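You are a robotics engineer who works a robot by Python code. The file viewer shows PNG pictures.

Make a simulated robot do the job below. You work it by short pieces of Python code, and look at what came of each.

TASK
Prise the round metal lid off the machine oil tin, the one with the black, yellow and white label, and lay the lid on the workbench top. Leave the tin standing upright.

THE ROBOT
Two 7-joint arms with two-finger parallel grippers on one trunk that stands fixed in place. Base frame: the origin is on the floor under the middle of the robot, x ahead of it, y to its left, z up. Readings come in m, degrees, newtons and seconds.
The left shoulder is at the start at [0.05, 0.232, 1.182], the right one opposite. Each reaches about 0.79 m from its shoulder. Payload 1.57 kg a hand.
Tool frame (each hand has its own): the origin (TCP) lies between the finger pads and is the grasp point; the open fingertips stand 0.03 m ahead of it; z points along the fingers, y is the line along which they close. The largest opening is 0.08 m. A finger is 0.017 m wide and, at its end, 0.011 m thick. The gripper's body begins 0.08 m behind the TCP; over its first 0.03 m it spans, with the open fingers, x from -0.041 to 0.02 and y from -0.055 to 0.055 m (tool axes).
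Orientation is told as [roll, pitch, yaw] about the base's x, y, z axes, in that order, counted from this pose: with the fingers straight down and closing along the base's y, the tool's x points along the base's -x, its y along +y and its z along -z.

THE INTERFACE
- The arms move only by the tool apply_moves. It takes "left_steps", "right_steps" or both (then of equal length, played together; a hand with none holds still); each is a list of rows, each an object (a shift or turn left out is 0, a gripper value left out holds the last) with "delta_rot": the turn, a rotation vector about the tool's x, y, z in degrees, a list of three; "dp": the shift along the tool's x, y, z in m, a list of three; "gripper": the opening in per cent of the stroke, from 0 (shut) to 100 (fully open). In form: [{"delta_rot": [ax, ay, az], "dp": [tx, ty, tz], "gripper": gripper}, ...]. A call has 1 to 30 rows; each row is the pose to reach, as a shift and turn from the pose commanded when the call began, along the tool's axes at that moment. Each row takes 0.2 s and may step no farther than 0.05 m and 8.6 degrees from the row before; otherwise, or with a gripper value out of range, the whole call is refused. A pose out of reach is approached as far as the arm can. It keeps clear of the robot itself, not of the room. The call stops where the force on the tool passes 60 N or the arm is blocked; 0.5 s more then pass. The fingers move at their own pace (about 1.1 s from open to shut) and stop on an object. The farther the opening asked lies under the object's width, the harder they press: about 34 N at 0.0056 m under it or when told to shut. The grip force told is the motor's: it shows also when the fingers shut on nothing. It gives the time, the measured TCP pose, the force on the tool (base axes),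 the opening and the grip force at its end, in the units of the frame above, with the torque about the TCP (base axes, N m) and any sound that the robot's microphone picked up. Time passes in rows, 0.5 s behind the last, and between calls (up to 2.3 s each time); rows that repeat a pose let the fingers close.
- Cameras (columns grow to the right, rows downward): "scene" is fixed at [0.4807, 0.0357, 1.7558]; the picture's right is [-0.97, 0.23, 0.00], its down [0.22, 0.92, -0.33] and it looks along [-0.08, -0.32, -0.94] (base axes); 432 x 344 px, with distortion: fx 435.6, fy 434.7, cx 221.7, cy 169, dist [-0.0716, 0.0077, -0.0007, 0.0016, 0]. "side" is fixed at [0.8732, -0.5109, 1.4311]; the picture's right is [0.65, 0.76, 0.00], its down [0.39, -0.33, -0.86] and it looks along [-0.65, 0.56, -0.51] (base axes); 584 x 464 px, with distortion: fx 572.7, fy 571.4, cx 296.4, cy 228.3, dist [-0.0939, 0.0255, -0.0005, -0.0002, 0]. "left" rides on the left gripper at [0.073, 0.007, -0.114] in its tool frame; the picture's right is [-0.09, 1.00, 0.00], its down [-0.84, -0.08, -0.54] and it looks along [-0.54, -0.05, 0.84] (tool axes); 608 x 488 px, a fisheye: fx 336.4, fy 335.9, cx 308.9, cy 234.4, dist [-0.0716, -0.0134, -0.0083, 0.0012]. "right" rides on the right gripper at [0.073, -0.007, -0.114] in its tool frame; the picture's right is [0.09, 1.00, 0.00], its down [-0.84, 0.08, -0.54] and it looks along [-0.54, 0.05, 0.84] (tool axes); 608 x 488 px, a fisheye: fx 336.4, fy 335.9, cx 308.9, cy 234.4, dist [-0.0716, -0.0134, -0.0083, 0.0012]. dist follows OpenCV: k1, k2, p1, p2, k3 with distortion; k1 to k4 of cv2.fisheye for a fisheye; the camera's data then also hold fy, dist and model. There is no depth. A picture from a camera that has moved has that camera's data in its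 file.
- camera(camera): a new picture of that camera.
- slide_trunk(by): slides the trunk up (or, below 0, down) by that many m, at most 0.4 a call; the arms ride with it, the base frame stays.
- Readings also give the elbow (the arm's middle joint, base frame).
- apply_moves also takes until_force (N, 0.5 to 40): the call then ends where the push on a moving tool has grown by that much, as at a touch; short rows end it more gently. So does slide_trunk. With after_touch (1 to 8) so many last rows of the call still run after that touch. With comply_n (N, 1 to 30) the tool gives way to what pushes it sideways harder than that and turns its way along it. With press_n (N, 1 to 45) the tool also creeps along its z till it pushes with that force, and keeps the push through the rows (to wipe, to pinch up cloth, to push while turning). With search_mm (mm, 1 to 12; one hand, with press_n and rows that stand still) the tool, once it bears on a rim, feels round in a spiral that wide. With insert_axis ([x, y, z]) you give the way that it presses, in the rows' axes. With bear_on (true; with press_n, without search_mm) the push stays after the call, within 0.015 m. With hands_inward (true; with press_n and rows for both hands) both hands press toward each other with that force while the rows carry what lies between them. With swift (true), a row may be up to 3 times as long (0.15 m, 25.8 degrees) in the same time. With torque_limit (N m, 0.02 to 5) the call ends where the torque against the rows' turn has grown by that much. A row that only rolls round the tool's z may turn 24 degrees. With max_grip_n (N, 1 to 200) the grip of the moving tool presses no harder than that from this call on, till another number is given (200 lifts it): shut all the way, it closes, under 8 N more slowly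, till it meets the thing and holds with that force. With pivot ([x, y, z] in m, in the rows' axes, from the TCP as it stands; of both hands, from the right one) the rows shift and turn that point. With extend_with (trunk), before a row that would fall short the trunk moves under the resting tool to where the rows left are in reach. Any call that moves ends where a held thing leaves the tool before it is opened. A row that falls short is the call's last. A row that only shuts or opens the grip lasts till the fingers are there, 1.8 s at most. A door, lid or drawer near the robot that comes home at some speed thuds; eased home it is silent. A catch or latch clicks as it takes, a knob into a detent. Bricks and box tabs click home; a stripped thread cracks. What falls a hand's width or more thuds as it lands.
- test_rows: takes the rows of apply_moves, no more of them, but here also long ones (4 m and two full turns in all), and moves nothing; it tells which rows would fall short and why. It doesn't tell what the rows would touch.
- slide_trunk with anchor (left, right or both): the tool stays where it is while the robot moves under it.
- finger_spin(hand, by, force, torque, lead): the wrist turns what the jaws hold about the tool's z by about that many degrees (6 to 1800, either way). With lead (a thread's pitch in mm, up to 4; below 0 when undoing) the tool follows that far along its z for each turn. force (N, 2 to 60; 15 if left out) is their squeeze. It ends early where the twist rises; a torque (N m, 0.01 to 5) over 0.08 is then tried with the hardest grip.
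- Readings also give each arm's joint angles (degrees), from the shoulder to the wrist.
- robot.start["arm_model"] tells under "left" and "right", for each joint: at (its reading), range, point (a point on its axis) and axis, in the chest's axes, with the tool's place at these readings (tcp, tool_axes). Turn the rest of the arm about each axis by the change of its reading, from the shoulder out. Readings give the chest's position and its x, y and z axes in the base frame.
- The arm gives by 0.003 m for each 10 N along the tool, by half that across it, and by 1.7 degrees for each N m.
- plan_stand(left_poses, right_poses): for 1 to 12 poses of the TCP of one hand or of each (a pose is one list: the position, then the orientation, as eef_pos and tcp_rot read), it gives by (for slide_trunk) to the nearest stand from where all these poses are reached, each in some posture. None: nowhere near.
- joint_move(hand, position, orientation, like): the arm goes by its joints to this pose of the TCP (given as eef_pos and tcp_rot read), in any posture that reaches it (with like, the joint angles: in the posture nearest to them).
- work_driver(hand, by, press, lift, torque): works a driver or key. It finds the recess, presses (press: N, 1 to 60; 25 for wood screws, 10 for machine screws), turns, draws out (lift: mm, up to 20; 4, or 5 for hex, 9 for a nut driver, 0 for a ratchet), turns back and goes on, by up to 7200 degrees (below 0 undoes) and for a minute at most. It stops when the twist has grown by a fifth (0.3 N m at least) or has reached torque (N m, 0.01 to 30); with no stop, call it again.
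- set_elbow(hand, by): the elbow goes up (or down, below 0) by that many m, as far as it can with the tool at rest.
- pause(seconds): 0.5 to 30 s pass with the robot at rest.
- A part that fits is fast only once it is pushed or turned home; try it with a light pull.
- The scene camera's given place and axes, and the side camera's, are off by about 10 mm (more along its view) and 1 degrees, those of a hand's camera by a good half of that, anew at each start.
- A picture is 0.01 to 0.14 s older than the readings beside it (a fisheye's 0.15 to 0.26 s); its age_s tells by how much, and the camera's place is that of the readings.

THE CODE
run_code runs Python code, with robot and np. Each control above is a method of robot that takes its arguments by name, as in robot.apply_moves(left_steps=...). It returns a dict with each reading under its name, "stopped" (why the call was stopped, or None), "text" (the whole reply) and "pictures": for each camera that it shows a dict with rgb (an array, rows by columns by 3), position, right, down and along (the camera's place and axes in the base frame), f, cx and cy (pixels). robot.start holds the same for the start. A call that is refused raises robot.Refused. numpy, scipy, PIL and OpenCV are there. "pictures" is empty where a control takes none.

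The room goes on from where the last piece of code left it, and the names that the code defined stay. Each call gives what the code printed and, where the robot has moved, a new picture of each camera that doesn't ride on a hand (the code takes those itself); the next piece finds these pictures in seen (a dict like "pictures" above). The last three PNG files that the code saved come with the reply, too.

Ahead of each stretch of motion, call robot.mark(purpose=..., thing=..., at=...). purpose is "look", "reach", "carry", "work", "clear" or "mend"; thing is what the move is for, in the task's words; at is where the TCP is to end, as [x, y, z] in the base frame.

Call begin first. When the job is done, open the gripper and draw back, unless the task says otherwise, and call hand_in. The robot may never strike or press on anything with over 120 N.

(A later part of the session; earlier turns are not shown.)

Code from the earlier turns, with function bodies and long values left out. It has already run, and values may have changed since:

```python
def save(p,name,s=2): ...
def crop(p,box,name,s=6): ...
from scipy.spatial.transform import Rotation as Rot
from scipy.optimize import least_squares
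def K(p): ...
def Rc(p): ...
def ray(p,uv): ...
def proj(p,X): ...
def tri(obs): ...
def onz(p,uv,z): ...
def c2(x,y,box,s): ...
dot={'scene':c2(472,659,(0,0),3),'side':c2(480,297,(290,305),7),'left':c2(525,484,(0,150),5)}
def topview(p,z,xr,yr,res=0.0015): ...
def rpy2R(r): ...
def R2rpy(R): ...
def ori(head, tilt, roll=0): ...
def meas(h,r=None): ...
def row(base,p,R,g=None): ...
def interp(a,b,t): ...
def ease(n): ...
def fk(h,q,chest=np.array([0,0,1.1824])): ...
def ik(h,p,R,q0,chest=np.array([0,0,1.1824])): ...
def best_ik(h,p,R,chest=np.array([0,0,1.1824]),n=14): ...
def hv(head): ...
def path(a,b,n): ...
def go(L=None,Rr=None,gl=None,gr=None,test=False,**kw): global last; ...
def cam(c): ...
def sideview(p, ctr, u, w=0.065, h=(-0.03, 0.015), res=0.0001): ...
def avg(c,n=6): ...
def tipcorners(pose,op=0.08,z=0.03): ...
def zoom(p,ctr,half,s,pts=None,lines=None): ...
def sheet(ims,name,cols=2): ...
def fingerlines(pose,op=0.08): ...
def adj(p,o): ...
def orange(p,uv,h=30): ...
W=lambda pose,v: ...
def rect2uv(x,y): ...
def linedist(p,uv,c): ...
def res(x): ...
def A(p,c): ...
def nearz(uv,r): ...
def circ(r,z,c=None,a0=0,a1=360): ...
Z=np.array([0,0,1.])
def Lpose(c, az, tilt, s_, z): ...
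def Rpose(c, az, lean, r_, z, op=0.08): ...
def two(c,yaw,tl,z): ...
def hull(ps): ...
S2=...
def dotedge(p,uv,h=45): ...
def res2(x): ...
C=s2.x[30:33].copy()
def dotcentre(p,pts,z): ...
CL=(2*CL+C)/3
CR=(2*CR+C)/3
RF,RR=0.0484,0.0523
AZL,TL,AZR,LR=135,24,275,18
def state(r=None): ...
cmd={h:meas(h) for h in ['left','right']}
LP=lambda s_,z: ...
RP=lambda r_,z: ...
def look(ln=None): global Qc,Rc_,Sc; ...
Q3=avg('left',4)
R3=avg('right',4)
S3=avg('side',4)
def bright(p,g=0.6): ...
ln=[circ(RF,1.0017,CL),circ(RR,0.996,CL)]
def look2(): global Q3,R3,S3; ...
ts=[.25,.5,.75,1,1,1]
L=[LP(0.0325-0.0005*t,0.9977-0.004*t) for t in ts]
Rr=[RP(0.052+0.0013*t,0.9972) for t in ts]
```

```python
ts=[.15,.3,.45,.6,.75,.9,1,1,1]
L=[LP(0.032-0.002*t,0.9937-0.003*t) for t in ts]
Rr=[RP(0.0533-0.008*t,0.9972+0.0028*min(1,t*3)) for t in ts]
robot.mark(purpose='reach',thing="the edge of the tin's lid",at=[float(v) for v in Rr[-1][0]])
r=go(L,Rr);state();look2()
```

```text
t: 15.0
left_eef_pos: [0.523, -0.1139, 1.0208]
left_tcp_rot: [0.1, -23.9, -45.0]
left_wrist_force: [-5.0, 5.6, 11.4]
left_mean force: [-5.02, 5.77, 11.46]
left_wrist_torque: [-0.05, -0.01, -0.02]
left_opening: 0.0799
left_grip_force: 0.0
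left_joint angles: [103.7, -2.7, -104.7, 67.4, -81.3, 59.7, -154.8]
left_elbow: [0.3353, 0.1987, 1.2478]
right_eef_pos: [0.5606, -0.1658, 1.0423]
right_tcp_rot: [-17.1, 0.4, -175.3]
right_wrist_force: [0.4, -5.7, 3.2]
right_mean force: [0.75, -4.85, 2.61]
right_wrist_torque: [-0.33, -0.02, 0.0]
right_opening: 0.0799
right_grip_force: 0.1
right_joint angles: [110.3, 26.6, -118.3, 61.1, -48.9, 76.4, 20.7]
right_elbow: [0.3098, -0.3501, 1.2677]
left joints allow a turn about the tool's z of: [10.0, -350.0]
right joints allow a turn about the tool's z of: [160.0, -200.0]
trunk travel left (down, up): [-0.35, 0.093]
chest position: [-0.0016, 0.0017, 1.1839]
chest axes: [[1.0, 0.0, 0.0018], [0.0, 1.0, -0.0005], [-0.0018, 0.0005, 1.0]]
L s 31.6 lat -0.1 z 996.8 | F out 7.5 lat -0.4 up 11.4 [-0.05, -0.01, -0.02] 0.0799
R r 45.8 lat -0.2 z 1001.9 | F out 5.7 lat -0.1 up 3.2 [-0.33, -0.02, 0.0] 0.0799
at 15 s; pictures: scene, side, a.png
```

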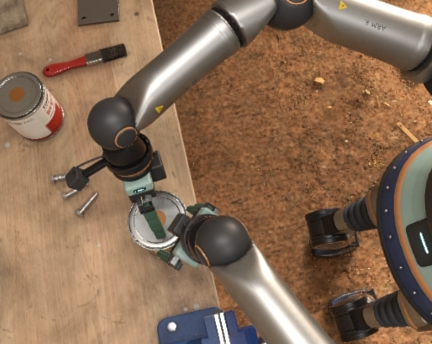

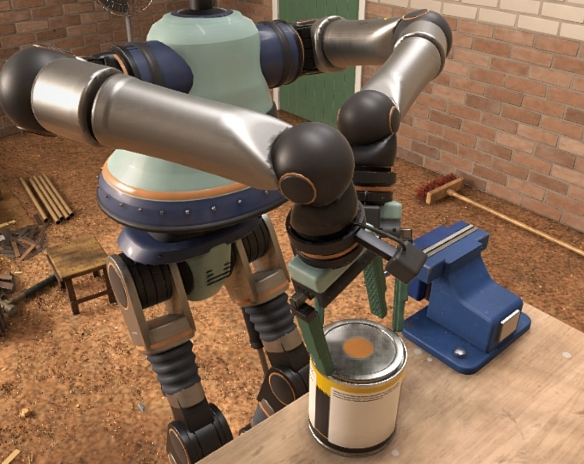

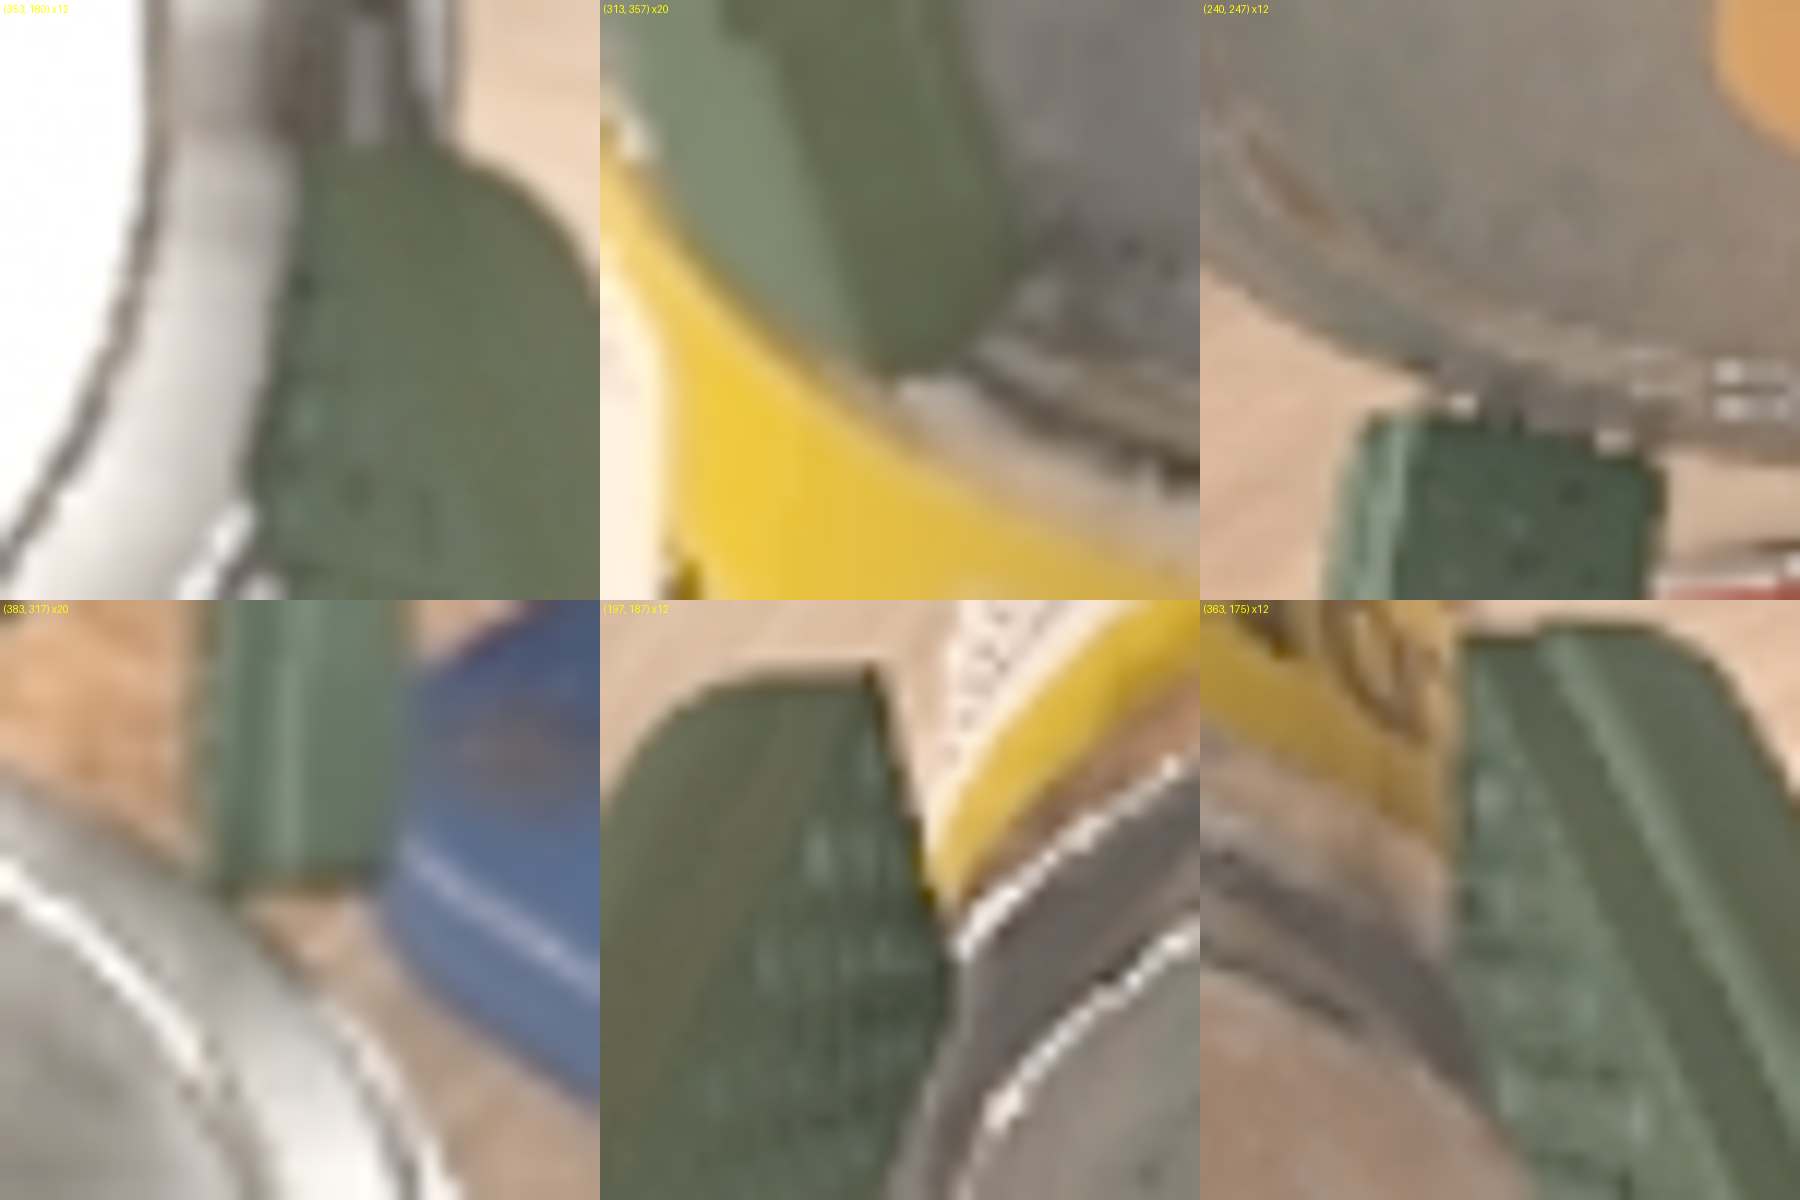

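```python
Rr=[RP(0.047,1.0025),RP(0.0505,1.003),RP(0.0538,1.002),RP(0.0552,0.9995),RP(0.0548,0.9974),RP(0.053,0.9968),RP(0.0515,0.9968),RP(0.0503,0.9968),RP(0.0503,0.9968),RP(0.0503,0.9968)]
L=[LP(0.0312,0.990),LP(0.032,0.989),LP(0.0322,0.9875),LP(0.0322,0.986),LP(0.0322,0.9855),LP(0.032,0.9855),LP(0.0317,0.9855),LP(0.0313,0.9855),LP(0.0313,0.9855),LP(0.0313,0.9855)]
robot.mark(purpose='reach',thing="the edge of the tin's lid",at=[float(v) for v in Rr[-1][0]])
r=go(L,Rr);state();look2()
```

```text
t: 17.1
left_eef_pos: [0.5229, -0.1138, 1.0202]
left_tcp_rot: [-0.1, -24.8, -45.1]
left_wrist_force: [-2.9, 4.0, 17.9]
left_mean force: [-3.1, 3.95, 19.16]
left_wrist_torque: [-0.17, -0.16, -0.01]
left_opening: 0.0799
left_grip_force: 0.5
left_joint angles: [103.7, -2.1, -104.8, 68.4, -82.1, 58.7, -153.9]
left_elbow: [0.3355, 0.203, 1.2481]
right_eef_pos: [0.5596, -0.1741, 1.039]
right_tcp_rot: [-17.1, 0.3, -175.4]
right_wrist_force: [1.0, -5.0, 1.2]
right_mean force: [0.89, -5.46, 1.03]
right_wrist_torque: [-0.26, -0.03, -0.02]
right_opening: 0.0799
right_grip_force: 0.2
right_joint angles: [109.8, 27.3, -118.3, 61.2, -49.3, 76.2, 20.2]
right_elbow: [0.3072, -0.3509, 1.2692]
left joints allow a turn about the tool's z of: [10.0, -350.0]
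right joints allow a turn about the tool's z of: [160.0, -200.0]
trunk travel left (down, up): [-0.35, 0.093]
chest position: [-0.002, 0.0006, 1.1837]
chest axes: [[1.0, 0.0, 0.002], [0.0, 1.0, -0.0002], [-0.002, 0.0002, 1.0]]
L s 31.3 lat 0.0 z 996.5 | F out 4.9 lat -0.8 up 17.9 [-0.17, -0.16, -0.01] 0.0799
R r 54.0 lat -2.0 z 998.6 | F out 5.1 lat 0.6 up 1.2 [-0.26, -0.03, -0.02] 0.0799
at 17 s; pictures: scene, side, a.png
```

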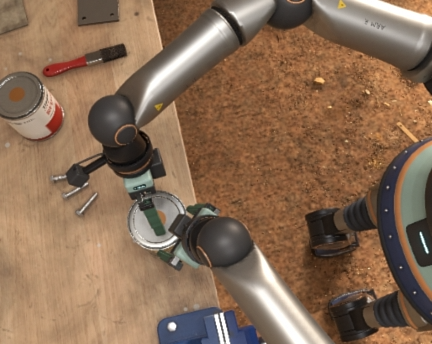

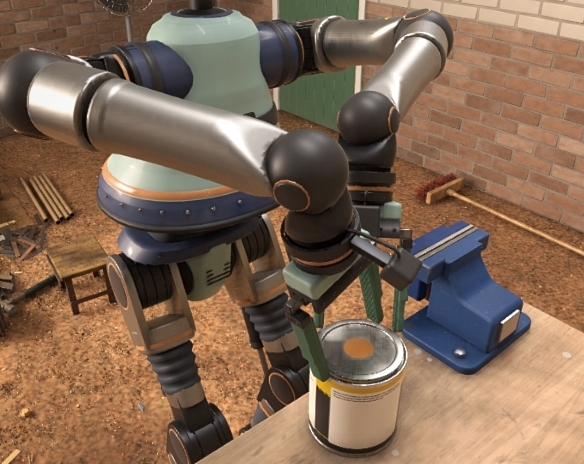

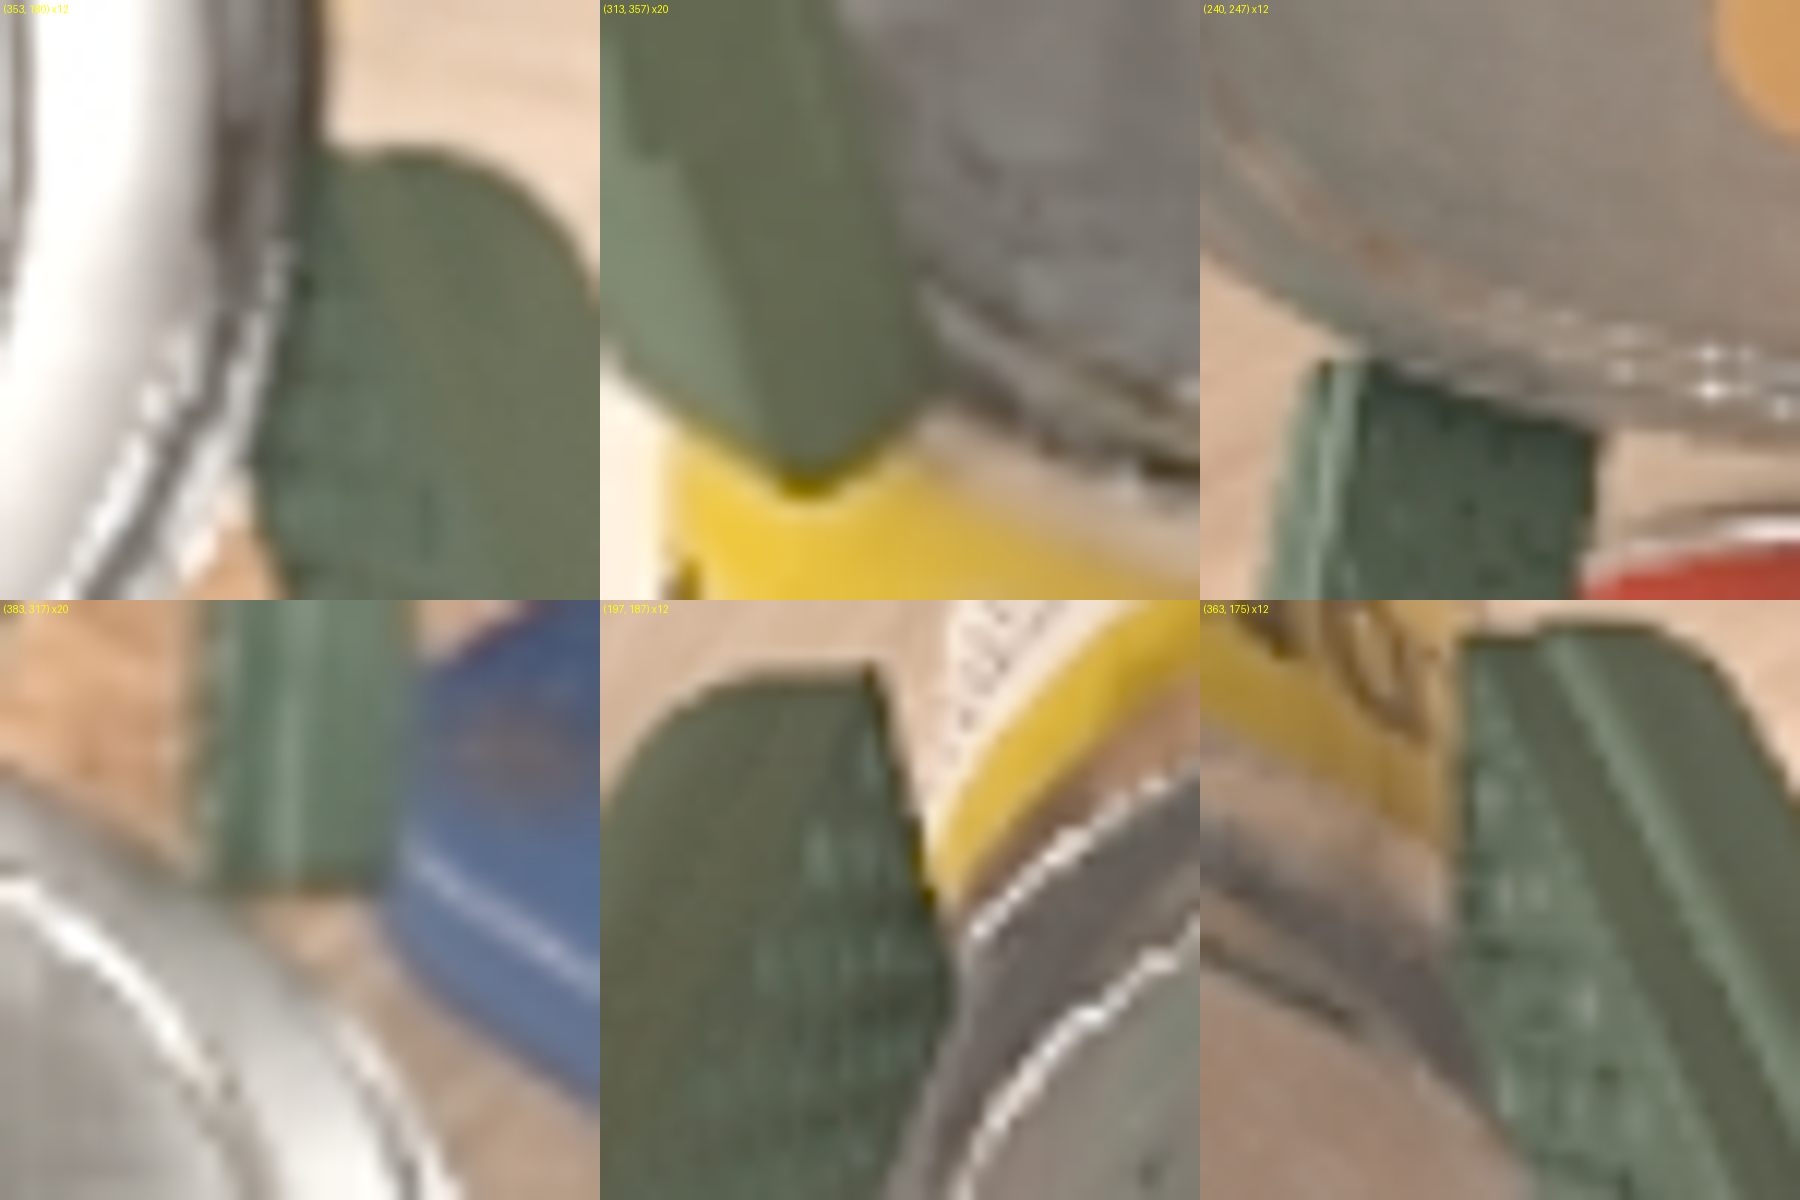

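```python
ts=[.2,.4,.6,.8,1,1,1]
L=[LP(0.0313-0.0043*t,0.9855-0.0085*t) for t in ts]
Rr=[RP(0.0503-0.0058*t,0.9968+0.001*t) for t in ts]
robot.mark(purpose='work',thing="prise the lid off the machine oil tin",at=[float(v) for v in RP(0.0445,1.012)[0]])
r=go(L,Rr);state();look2()
```

```text
t: 18.6
left_eef_pos: [0.5233, -0.1138, 1.02]
left_tcp_rot: [-0.1, -24.8, -44.8]
left_wrist_force: [-13.3, 13.9, 33.0]
left_mean force: [-12.52, 14.22, 32.61]
left_wrist_torque: [-0.23, -0.03, 0.02]
left_opening: 0.08
left_grip_force: 0.1
left_joint angles: [103.3, -2.4, -104.8, 67.6, -82.0, 58.8, -154.3]
left_elbow: [0.3343, 0.2027, 1.2442]
right_eef_pos: [0.5585, -0.1721, 1.0404]
right_tcp_rot: [-16.4, 0.5, -175.4]
right_wrist_force: [2.3, -14.2, 1.4]
right_mean force: [1.52, -13.18, -0.87]
right_wrist_torque: [-0.51, -0.05, 0.03]
right_opening: 0.0799
right_grip_force: 0.1
right_joint angles: [110.0, 26.8, -118.5, 61.0, -49.7, 76.4, 20.8]
right_elbow: [0.3097, -0.349, 1.2657]
left joints allow a turn about the tool's z of: [10.0, -350.0]
right joints allow a turn about the tool's z of: [160.0, -200.0]
trunk travel left (down, up): [-0.35, 0.093]
chest position: [-0.005, 0.0, 1.1832]
chest axes: [[1.0, 0.0, 0.0042], [0.0, 1.0, -0.0008], [-0.0042, 0.0008, 1.0]]
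heard: pop
L s 31.1 lat -0.3 z 996.3 | F out 19.2 lat -0.4 up 33.0 [-0.23, -0.03, 0.02] 0.08
R r 52.4 lat -2.8 z 1000.3 | F out 14.3 lat 1.1 up 1.4 [-0.51, -0.05, 0.03] 0.0799
at 19 s; pictures: scene, side, a.png
```

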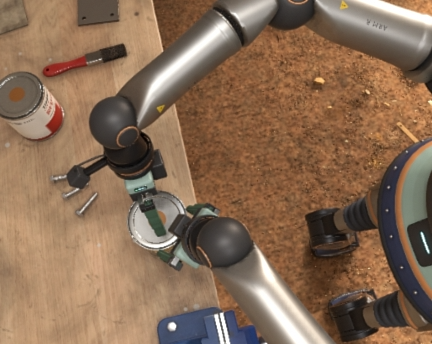

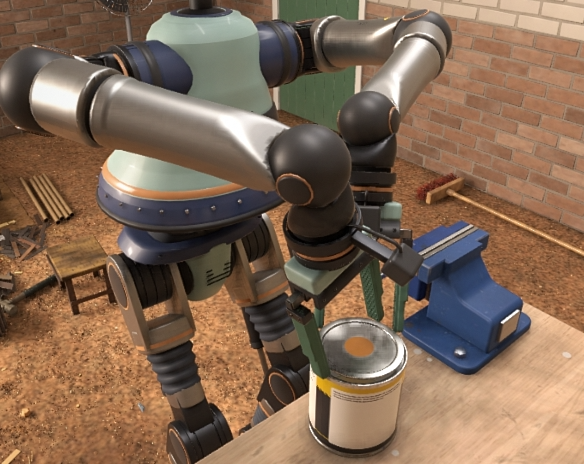

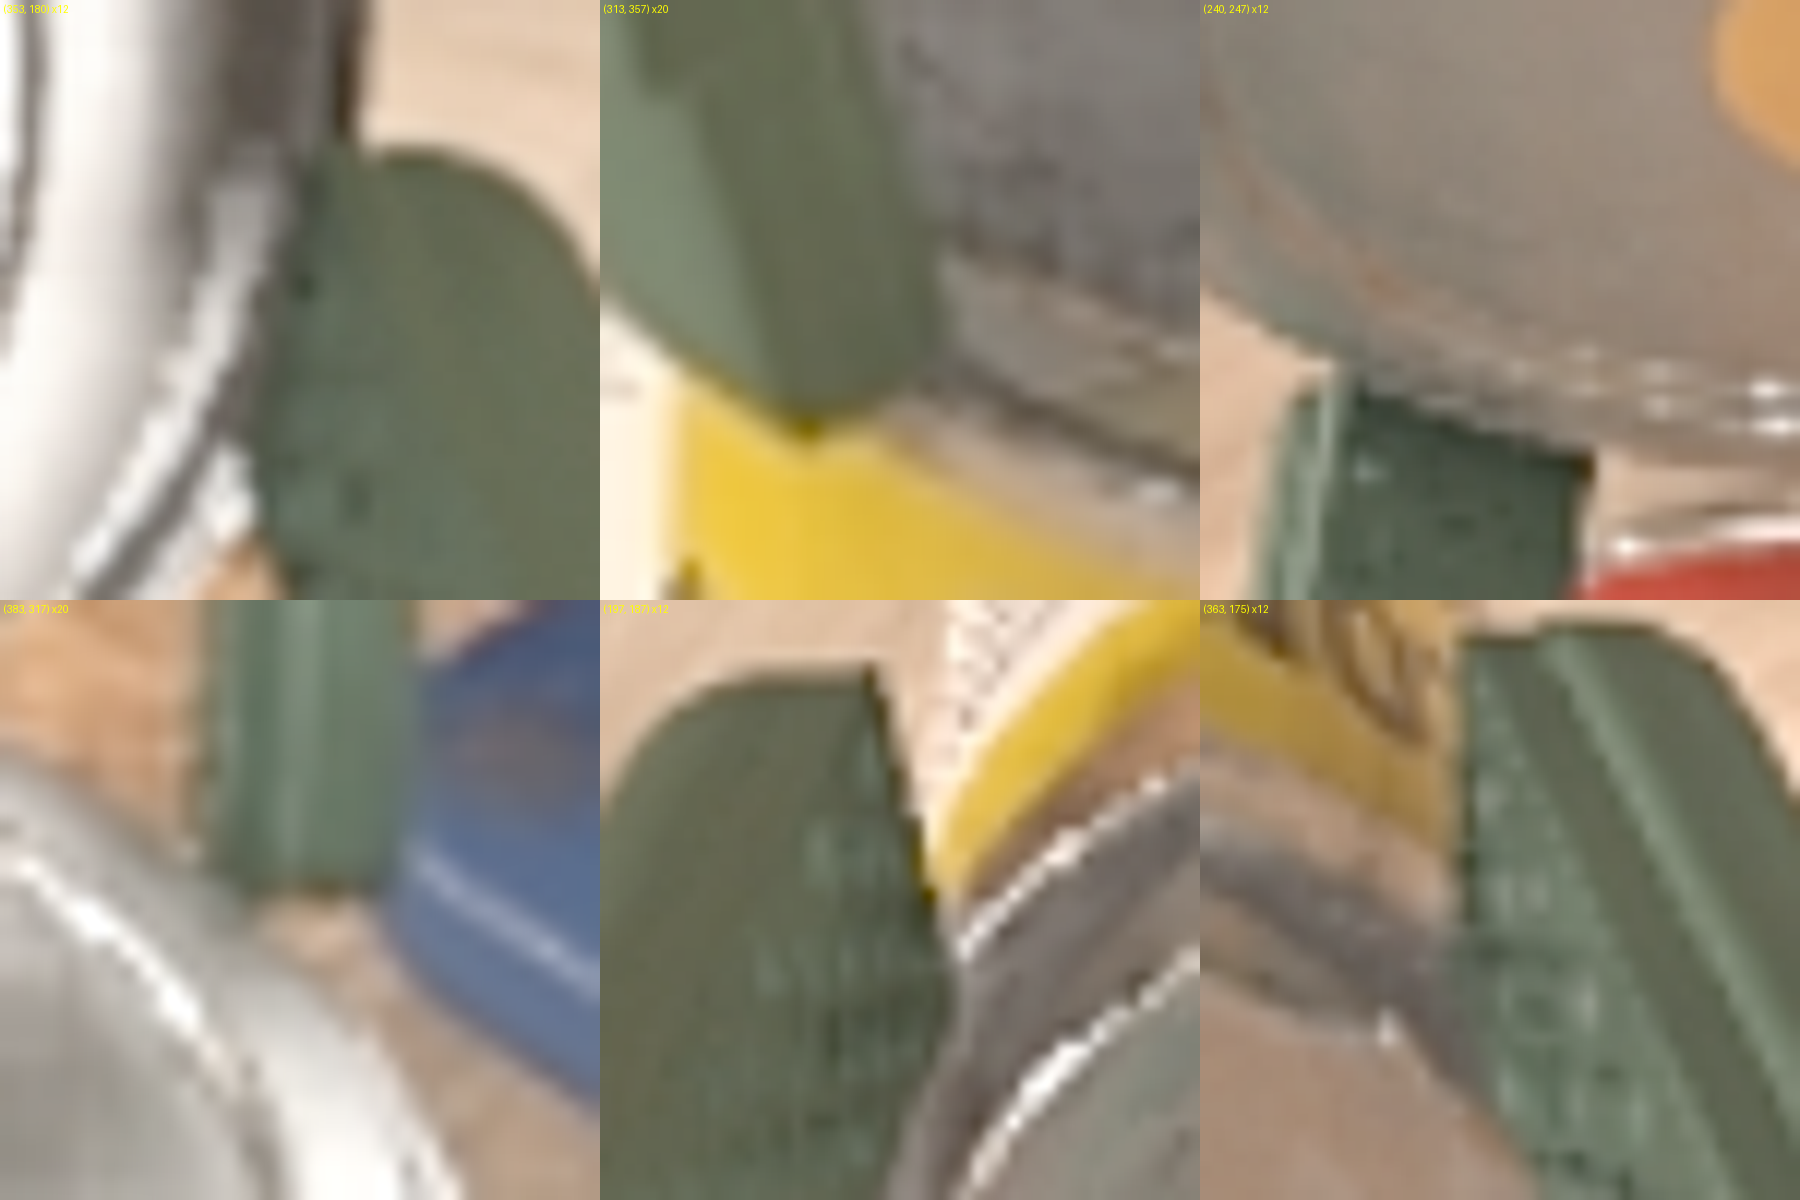

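```python
sheet([zoom(bright(Q3,.8),(305,215),120,5)],'a.png',1)
sheet([zoom(R3,(305,200),120,5)],'b.png',1)
sheet([zoom(S3,(358,365),65,8),zoom(S2,(358,365),65,8)],'c.png',2)
```

```text
at 19 s; pictures: a.png, b.png
```

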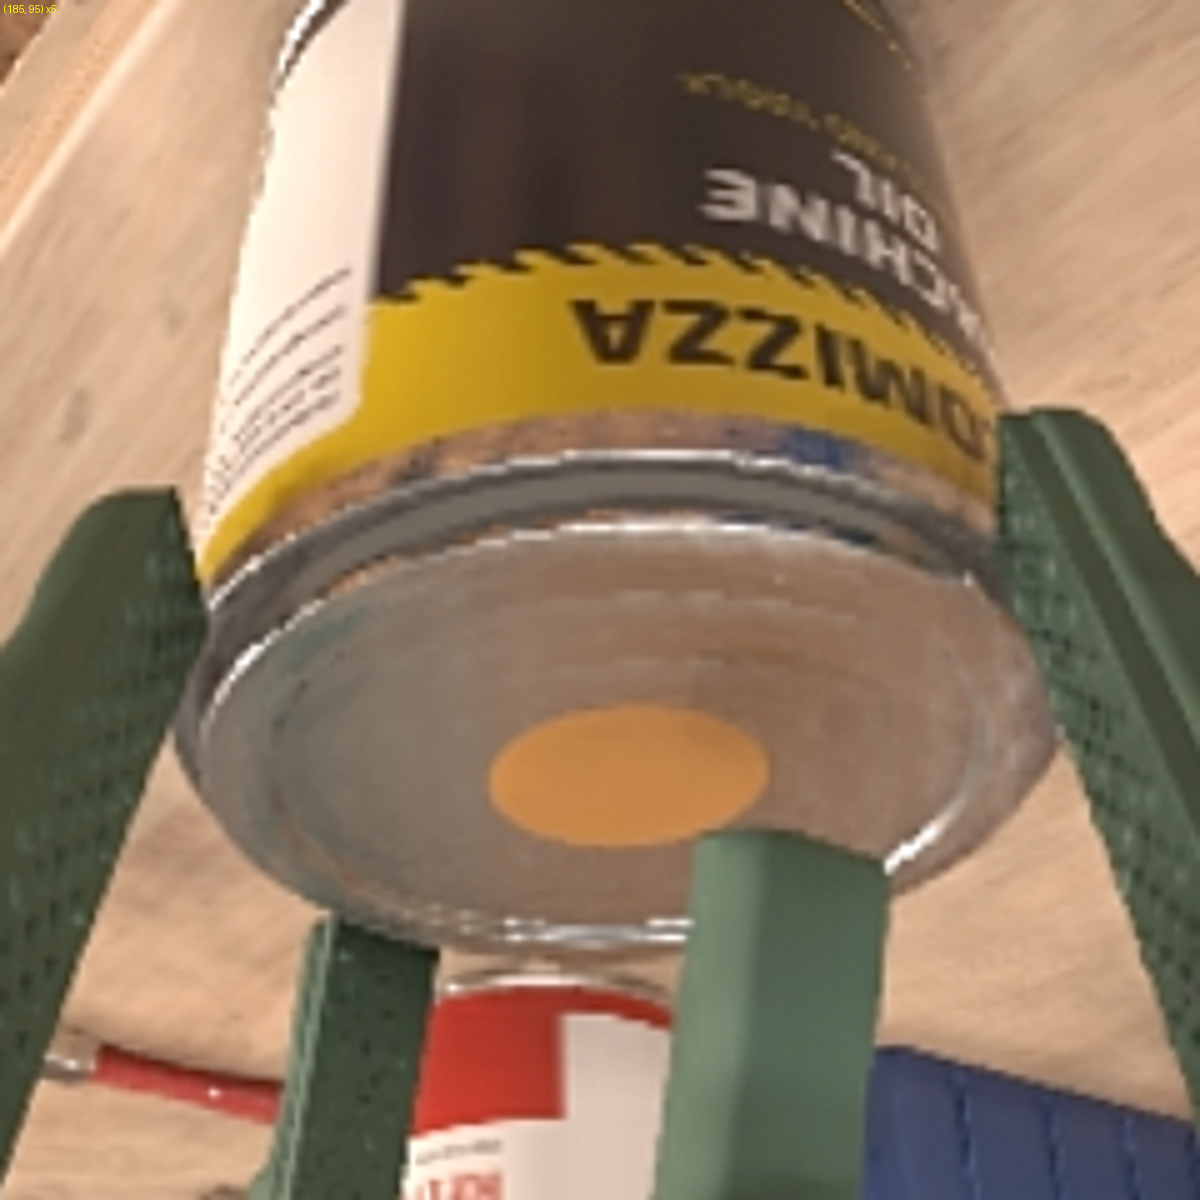

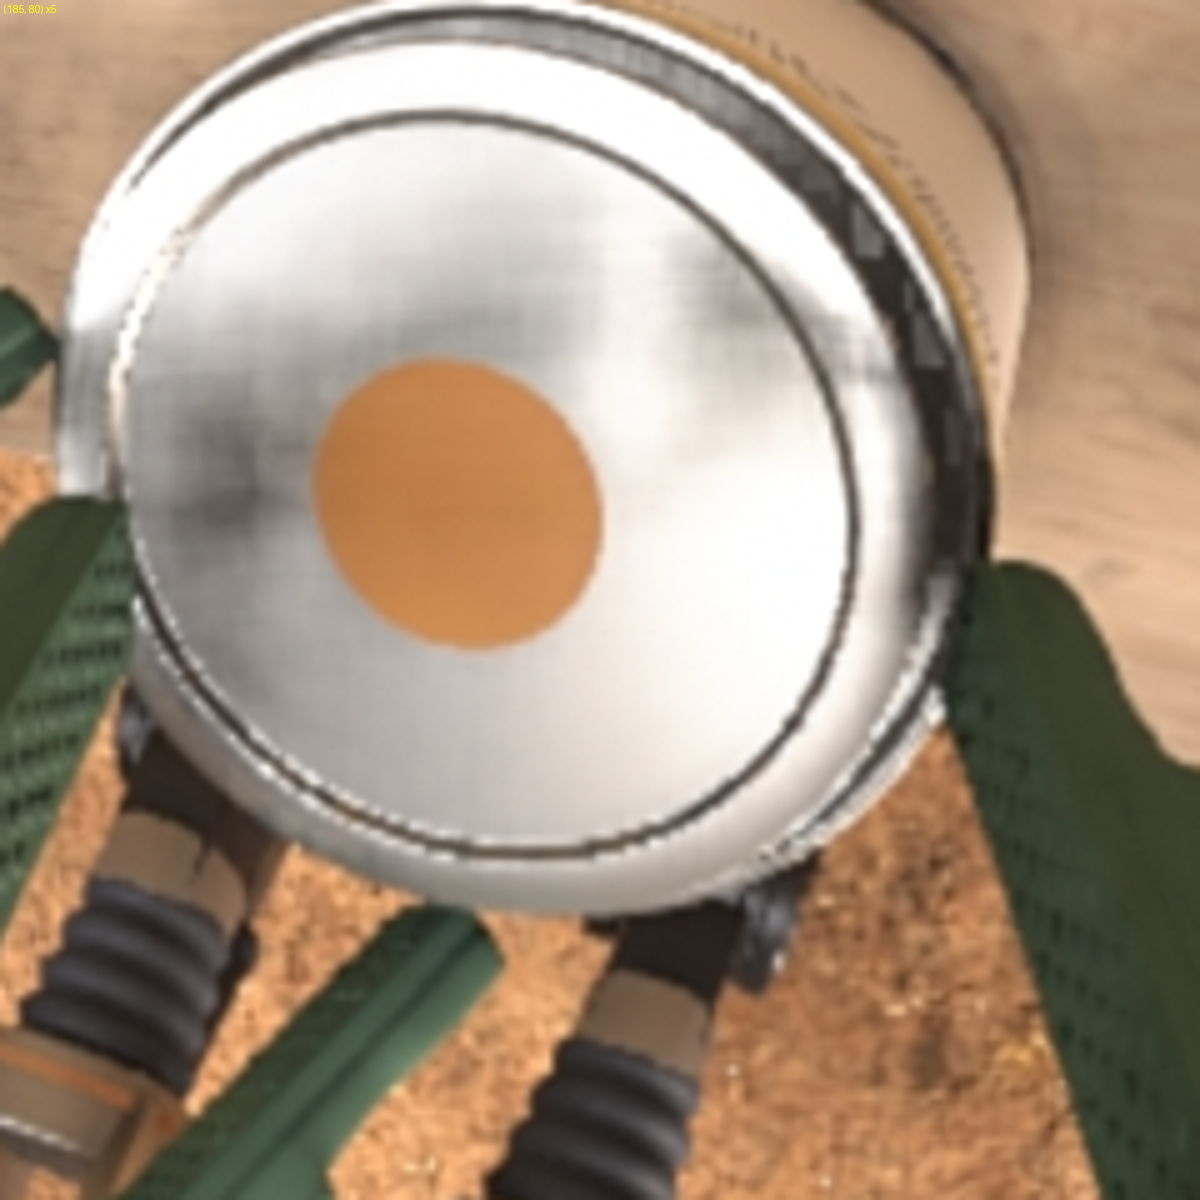

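```python
print('dot in side picture: before',dotedge(S2,dot['side'],25).mean(0),'now',dotedge(S3,(359,345),25).mean(0))
def sh(ps,v): return ps[0]+np.array(v),ps[1]
Lh=sh(LP(0.0272,0.997),hv(AZL+90)*0.0004)
Rh=sh(RP(0.0462,1.002),hv(AZR+90)*-0.0035)
L=[interp(cmd['left'],Lh,t) for t in(.2,.45,.7,.9)]+[sh(Lh,Z*z) for z in(0.001,0.005,0.011,0.018,0.023,0.025,0.025)]
Rr=[interp(cmd['right'],Rh,t) for t in(.3,.55,.8,1)]+[sh(Rh,Z*z) for z in(0.001,0.004,0.0095,0.016,0.021,0.023,0.023)]
robot.mark(purpose='work',thing="lift the lid off the machine oil tin",at=[float(v) for v in Rr[-1][0]])
r=go(L,Rr);state()
def look3(cs=(358,345)):
    global Q3,R3,S3
    Q3=avg('left',2);R3=avg('right',2);S3=avg('side',2)
    sheet([zoom(bright(Q3,.8),(305,215),120,5)],'a.png',1)
    sheet([zoom(R3,(305,200),120,5)],'b.png',1)
    sheet([zoom(S3,cs,75,7)],'c.png',1)
look3()
```

```text
dot in side picture: before [357.74841172 347.04519006] now [358.64139198 345.61725535]
t: 20.9
left_eef_pos: [0.5277, -0.115, 1.0446]
left_tcp_rot: [0.4, -23.0, -44.5]
left_wrist_force: [-1.9, 9.1, -0.4]
left_wrist_torque: [0.18, -0.01, 0.23]
left_opening: 0.0799
left_grip_force: 0.1
left_joint angles: [105.5, -3.5, -102.7, 64.7, -79.6, 63.6, -156.2]
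left_elbow: [0.3343, 0.1944, 1.2593]
right_eef_pos: [0.5569, -0.1699, 1.066]
right_tcp_rot: [-16.8, 0.2, -175.3]
right_wrist_force: [1.9, -7.7, -0.1]
right_wrist_torque: [-0.35, -0.07, 0.03]
right_opening: 0.0799
right_grip_force: 0.2
right_joint angles: [112.6, 27.2, -117.3, 61.3, -49.0, 79.2, 21.7]
right_elbow: [0.3025, -0.3533, 1.279]
left joints allow a turn about the tool's z of: [10.0, -350.0]
right joints allow a turn about the tool's z of: [160.0, -200.0]
trunk travel left (down, up): [-0.35, 0.093]
chest position: [0.0005, -0.0001, 1.1827]
chest axes: [[1.0, 0.0, 0.0], [0.0, 1.0, 0.0], [0.0, 0.0, 1.0]]
L s 27.9 lat -3.0 z 1020.3 | F out 7.8 lat -5.1 up -0.4 [0.18, -0.01, 0.23] 0.0799
R r 49.8 lat -4.3 z 1025.7 | F out 7.8 lat 1.2 up -0.1 [-0.35, -0.07, 0.03] 0.0799
at 21 s; pictures: scene, side, a.png, b.png, c.png
```

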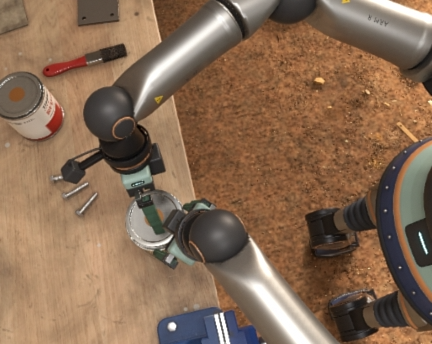

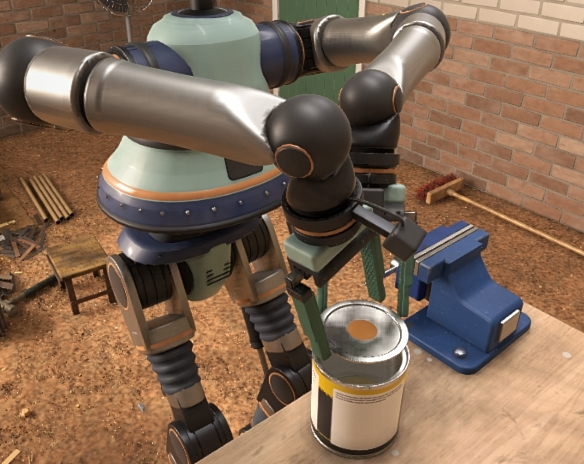

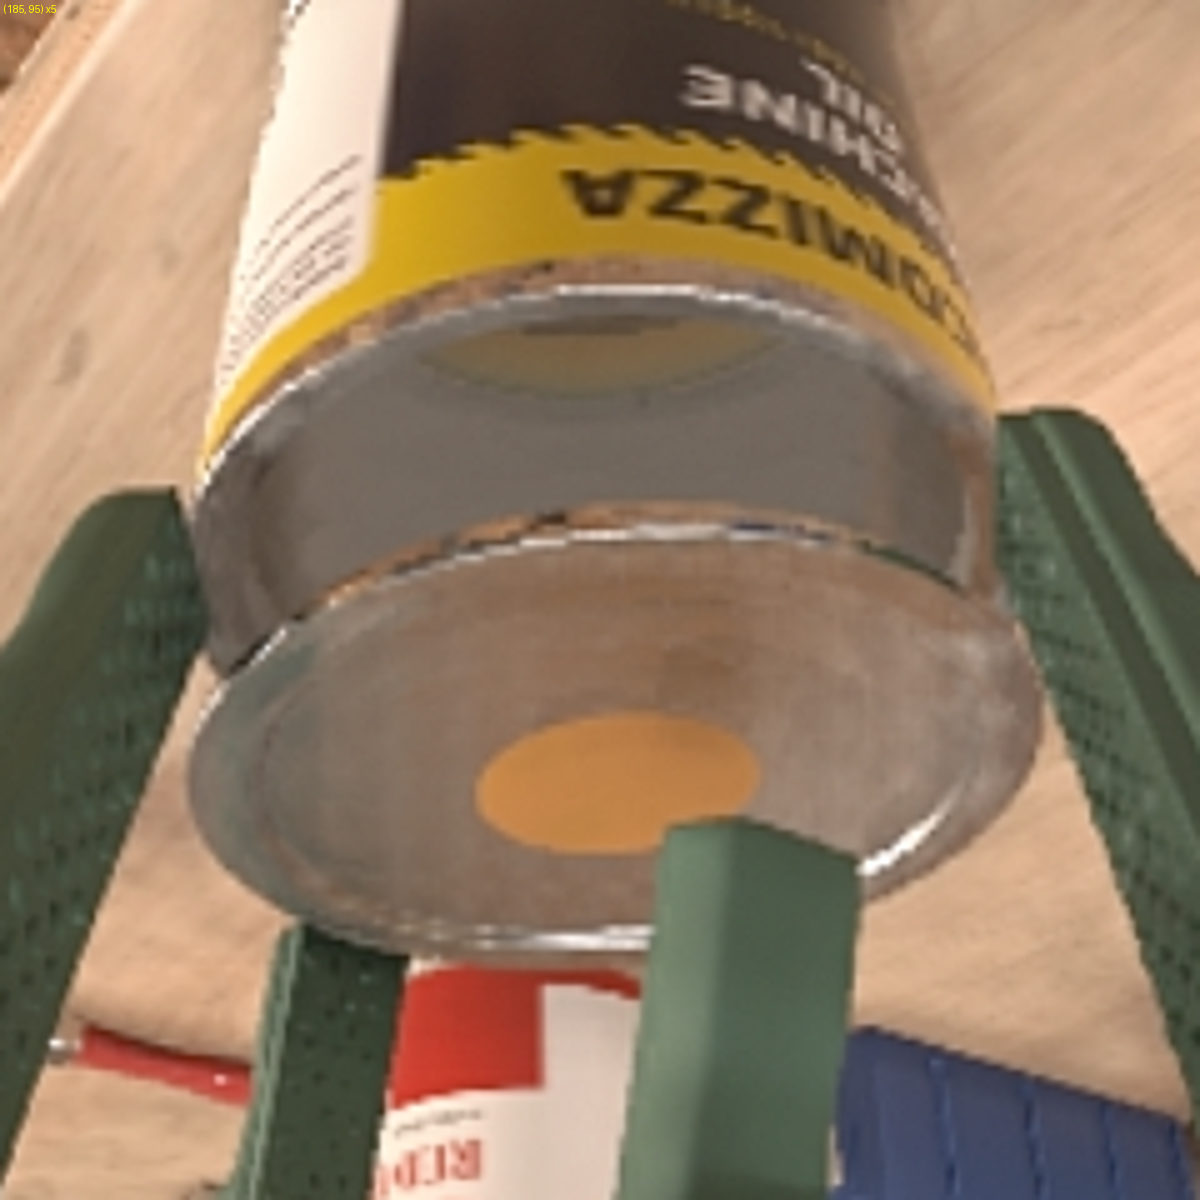

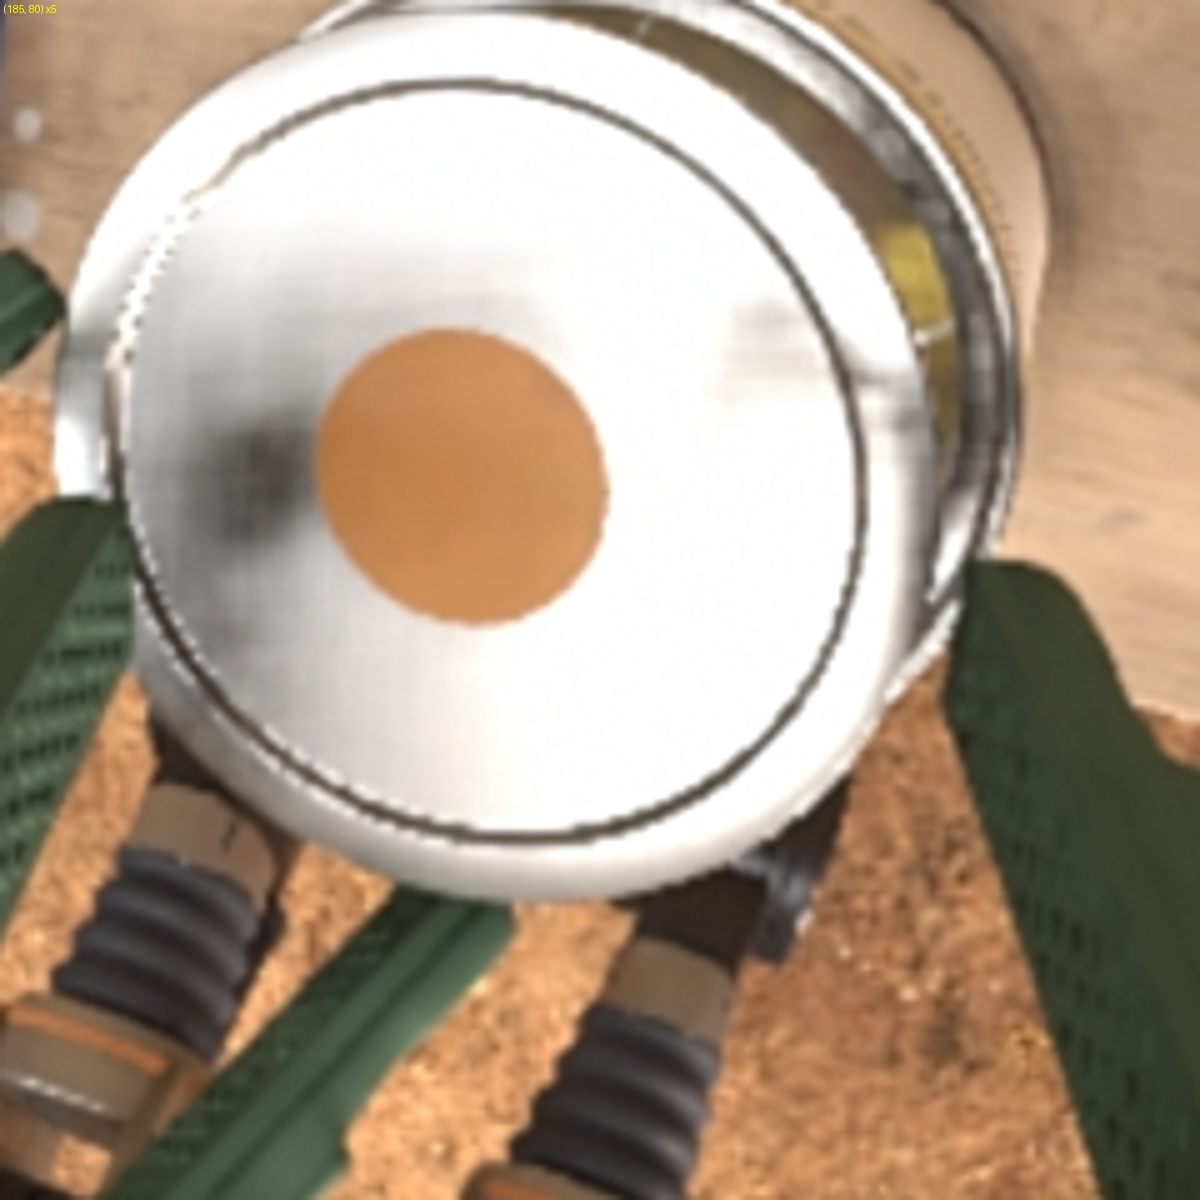

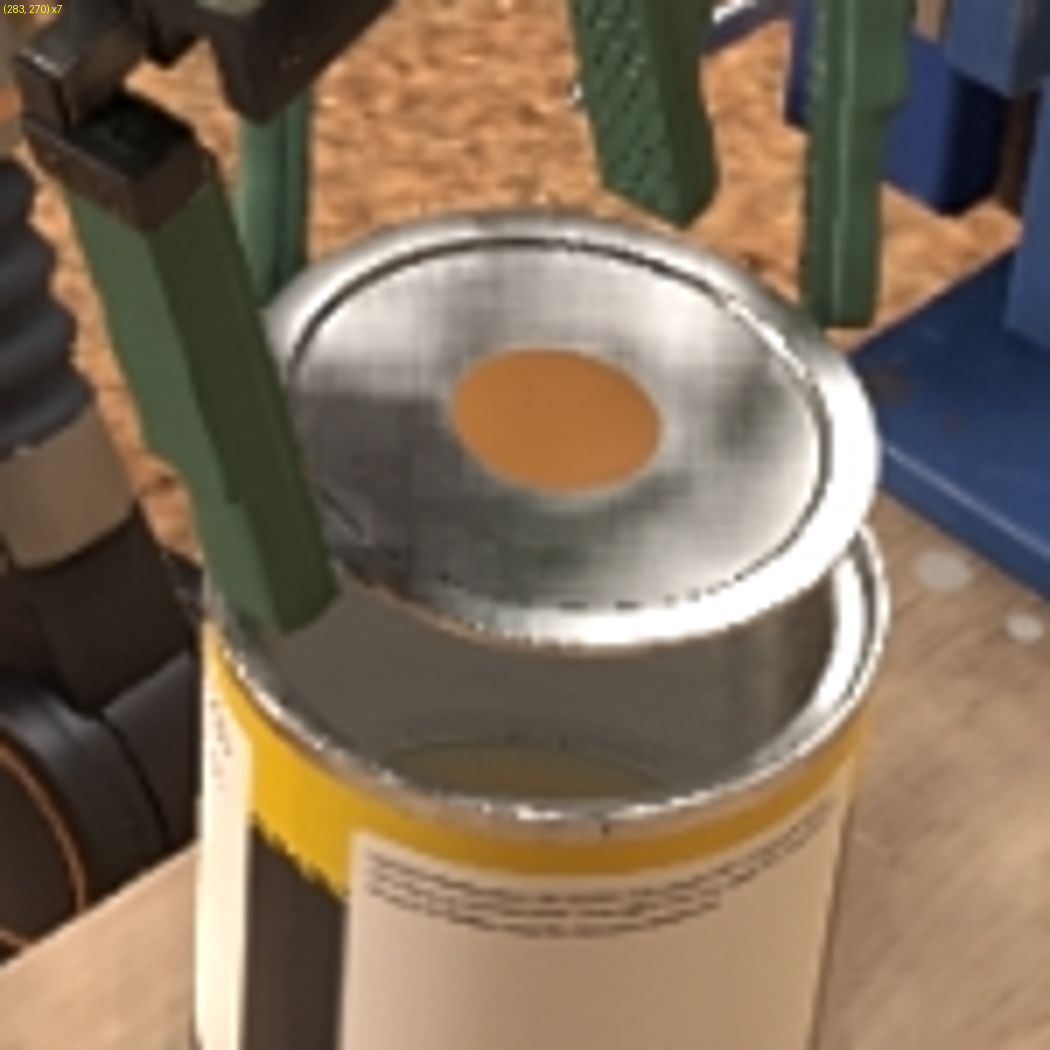

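```python
def circfit(obs,x0):
    # obs: (pic, uv list, radius, dz) ; pose = centre of the dot + 2 tilts
    def f(x):
        n=Rot.from_rotvec([x[3],x[4],0]).apply([0,0,1]);r=[]
        for p,uv,rad,dz in obs:
            d=ray(p,uv);c=x[:3]+n*dz;t=((c-p['position'])@n)/(d@n);Y=p['position']+d*t[:,None]
            r+=list((np.linalg.norm(Y-c,axis=1)-(x[5] if rad=='ring' else rad))*1000)
        r.append((x[5]-0.0408)*3000)
        return r
    s_=least_squares(f,np.r_[x0,0,0,0.0408],loss='soft_l1',x_scale=[.001]*3+[.02,.02,.001]);return s_.x,Rot.from_rotvec([s_.x[3],s_.x[4],0]).apply([0,0,1]),np.std(s_.fun)
ringS=[c2(x,y,(283,270),7) for x,y in[(297,360),(330,307),(400,262),(520,240),(640,262),(720,298),(800,375),(827,450),(805,520),(740,575),(660,602),(570,606),(490,594),(420,565)]]
ringR=[c2(x,y,(185,80),5) for x,y in[(460,82),(330,105),(240,155),(600,110),(720,185),(810,295),(855,420),(860,520),(835,645),(770,755),(670,820),(540,840),(400,815),(280,750),(180,640),(118,470)]]
oS=[(A(S3,'side'),ringS,'ring',0.001),(A(S3,'side'),dotedge(S3,c2(558,420,(283,270),7),25),0.0158,0)]
oR=[(A(R3,'right'),ringR,'ring',0.001),(A(R3,'right'),dotedge(R3,c2(462,477,(185,80),5)),0.0158,0)]
oL=[(A(Q3,'left'),dotedge(Q3,c2(617,780,(185,95),5)),0.0158,0)]
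for o in(oS,oR,oS+oR+oL):
    x,n_,e=circfit(o,C+[0,0,0.024]);print(np.round(x,4),np.round(n_,3),'tilt',np.degrees(np.arccos(n_[2])).round(1),'down toward',np.degrees(np.arctan2(n_[1],n_[0])).round(),round(e,2))
cl=x[:3]
for nm,pt in[('L+y',W(meas('left'),[-0.0085,0.04,0.03])),('L-y',W(meas('left'),[-0.0085,-0.04,0.03])),('R+x',W(meas('right'),[0.0085,0.04,0.03])),('R0',W(meas('right'),[0,0.04,0.03])),('R-x',W(meas('right'),[-0.0085,0.04,0.03]))]:
    d=pt-cl;h=d@n_;rr=d-h*n_;print(nm,'h',round(h*1e3,1),'r',round(np.linalg.norm(rr)*1e3,1),'az',np.degrees(np.arctan2(rr[1],rr[0])).round())
```

```text
[ 0.5632 -0.1506  1.0279 -0.0165  0.0562  0.0409] [0.056 0.016 0.998] tilt 3.4 down toward 16.0 0.37
[ 0.5615 -0.1494  1.025  -0.0327  0.0331  0.0409] [0.033 0.033 0.999] tilt 2.7 down toward 45.0 0.32
[ 0.562  -0.149   1.0259 -0.0174  0.0542  0.0409] [0.054 0.017 0.998] tilt 3.3 down toward 18.0 0.79
L+y h -4.1 r 49.8 az 81.0
L-y h -8.6 r 48.4 az -170.0
R+x h -0.7 r 50.0 az -83.0
R0 h -1.2 r 50.4 az -93.0
R-x h -1.7 r 52.2 az -102.0
at 21 s; pictures: none, as the robot has not moved
```

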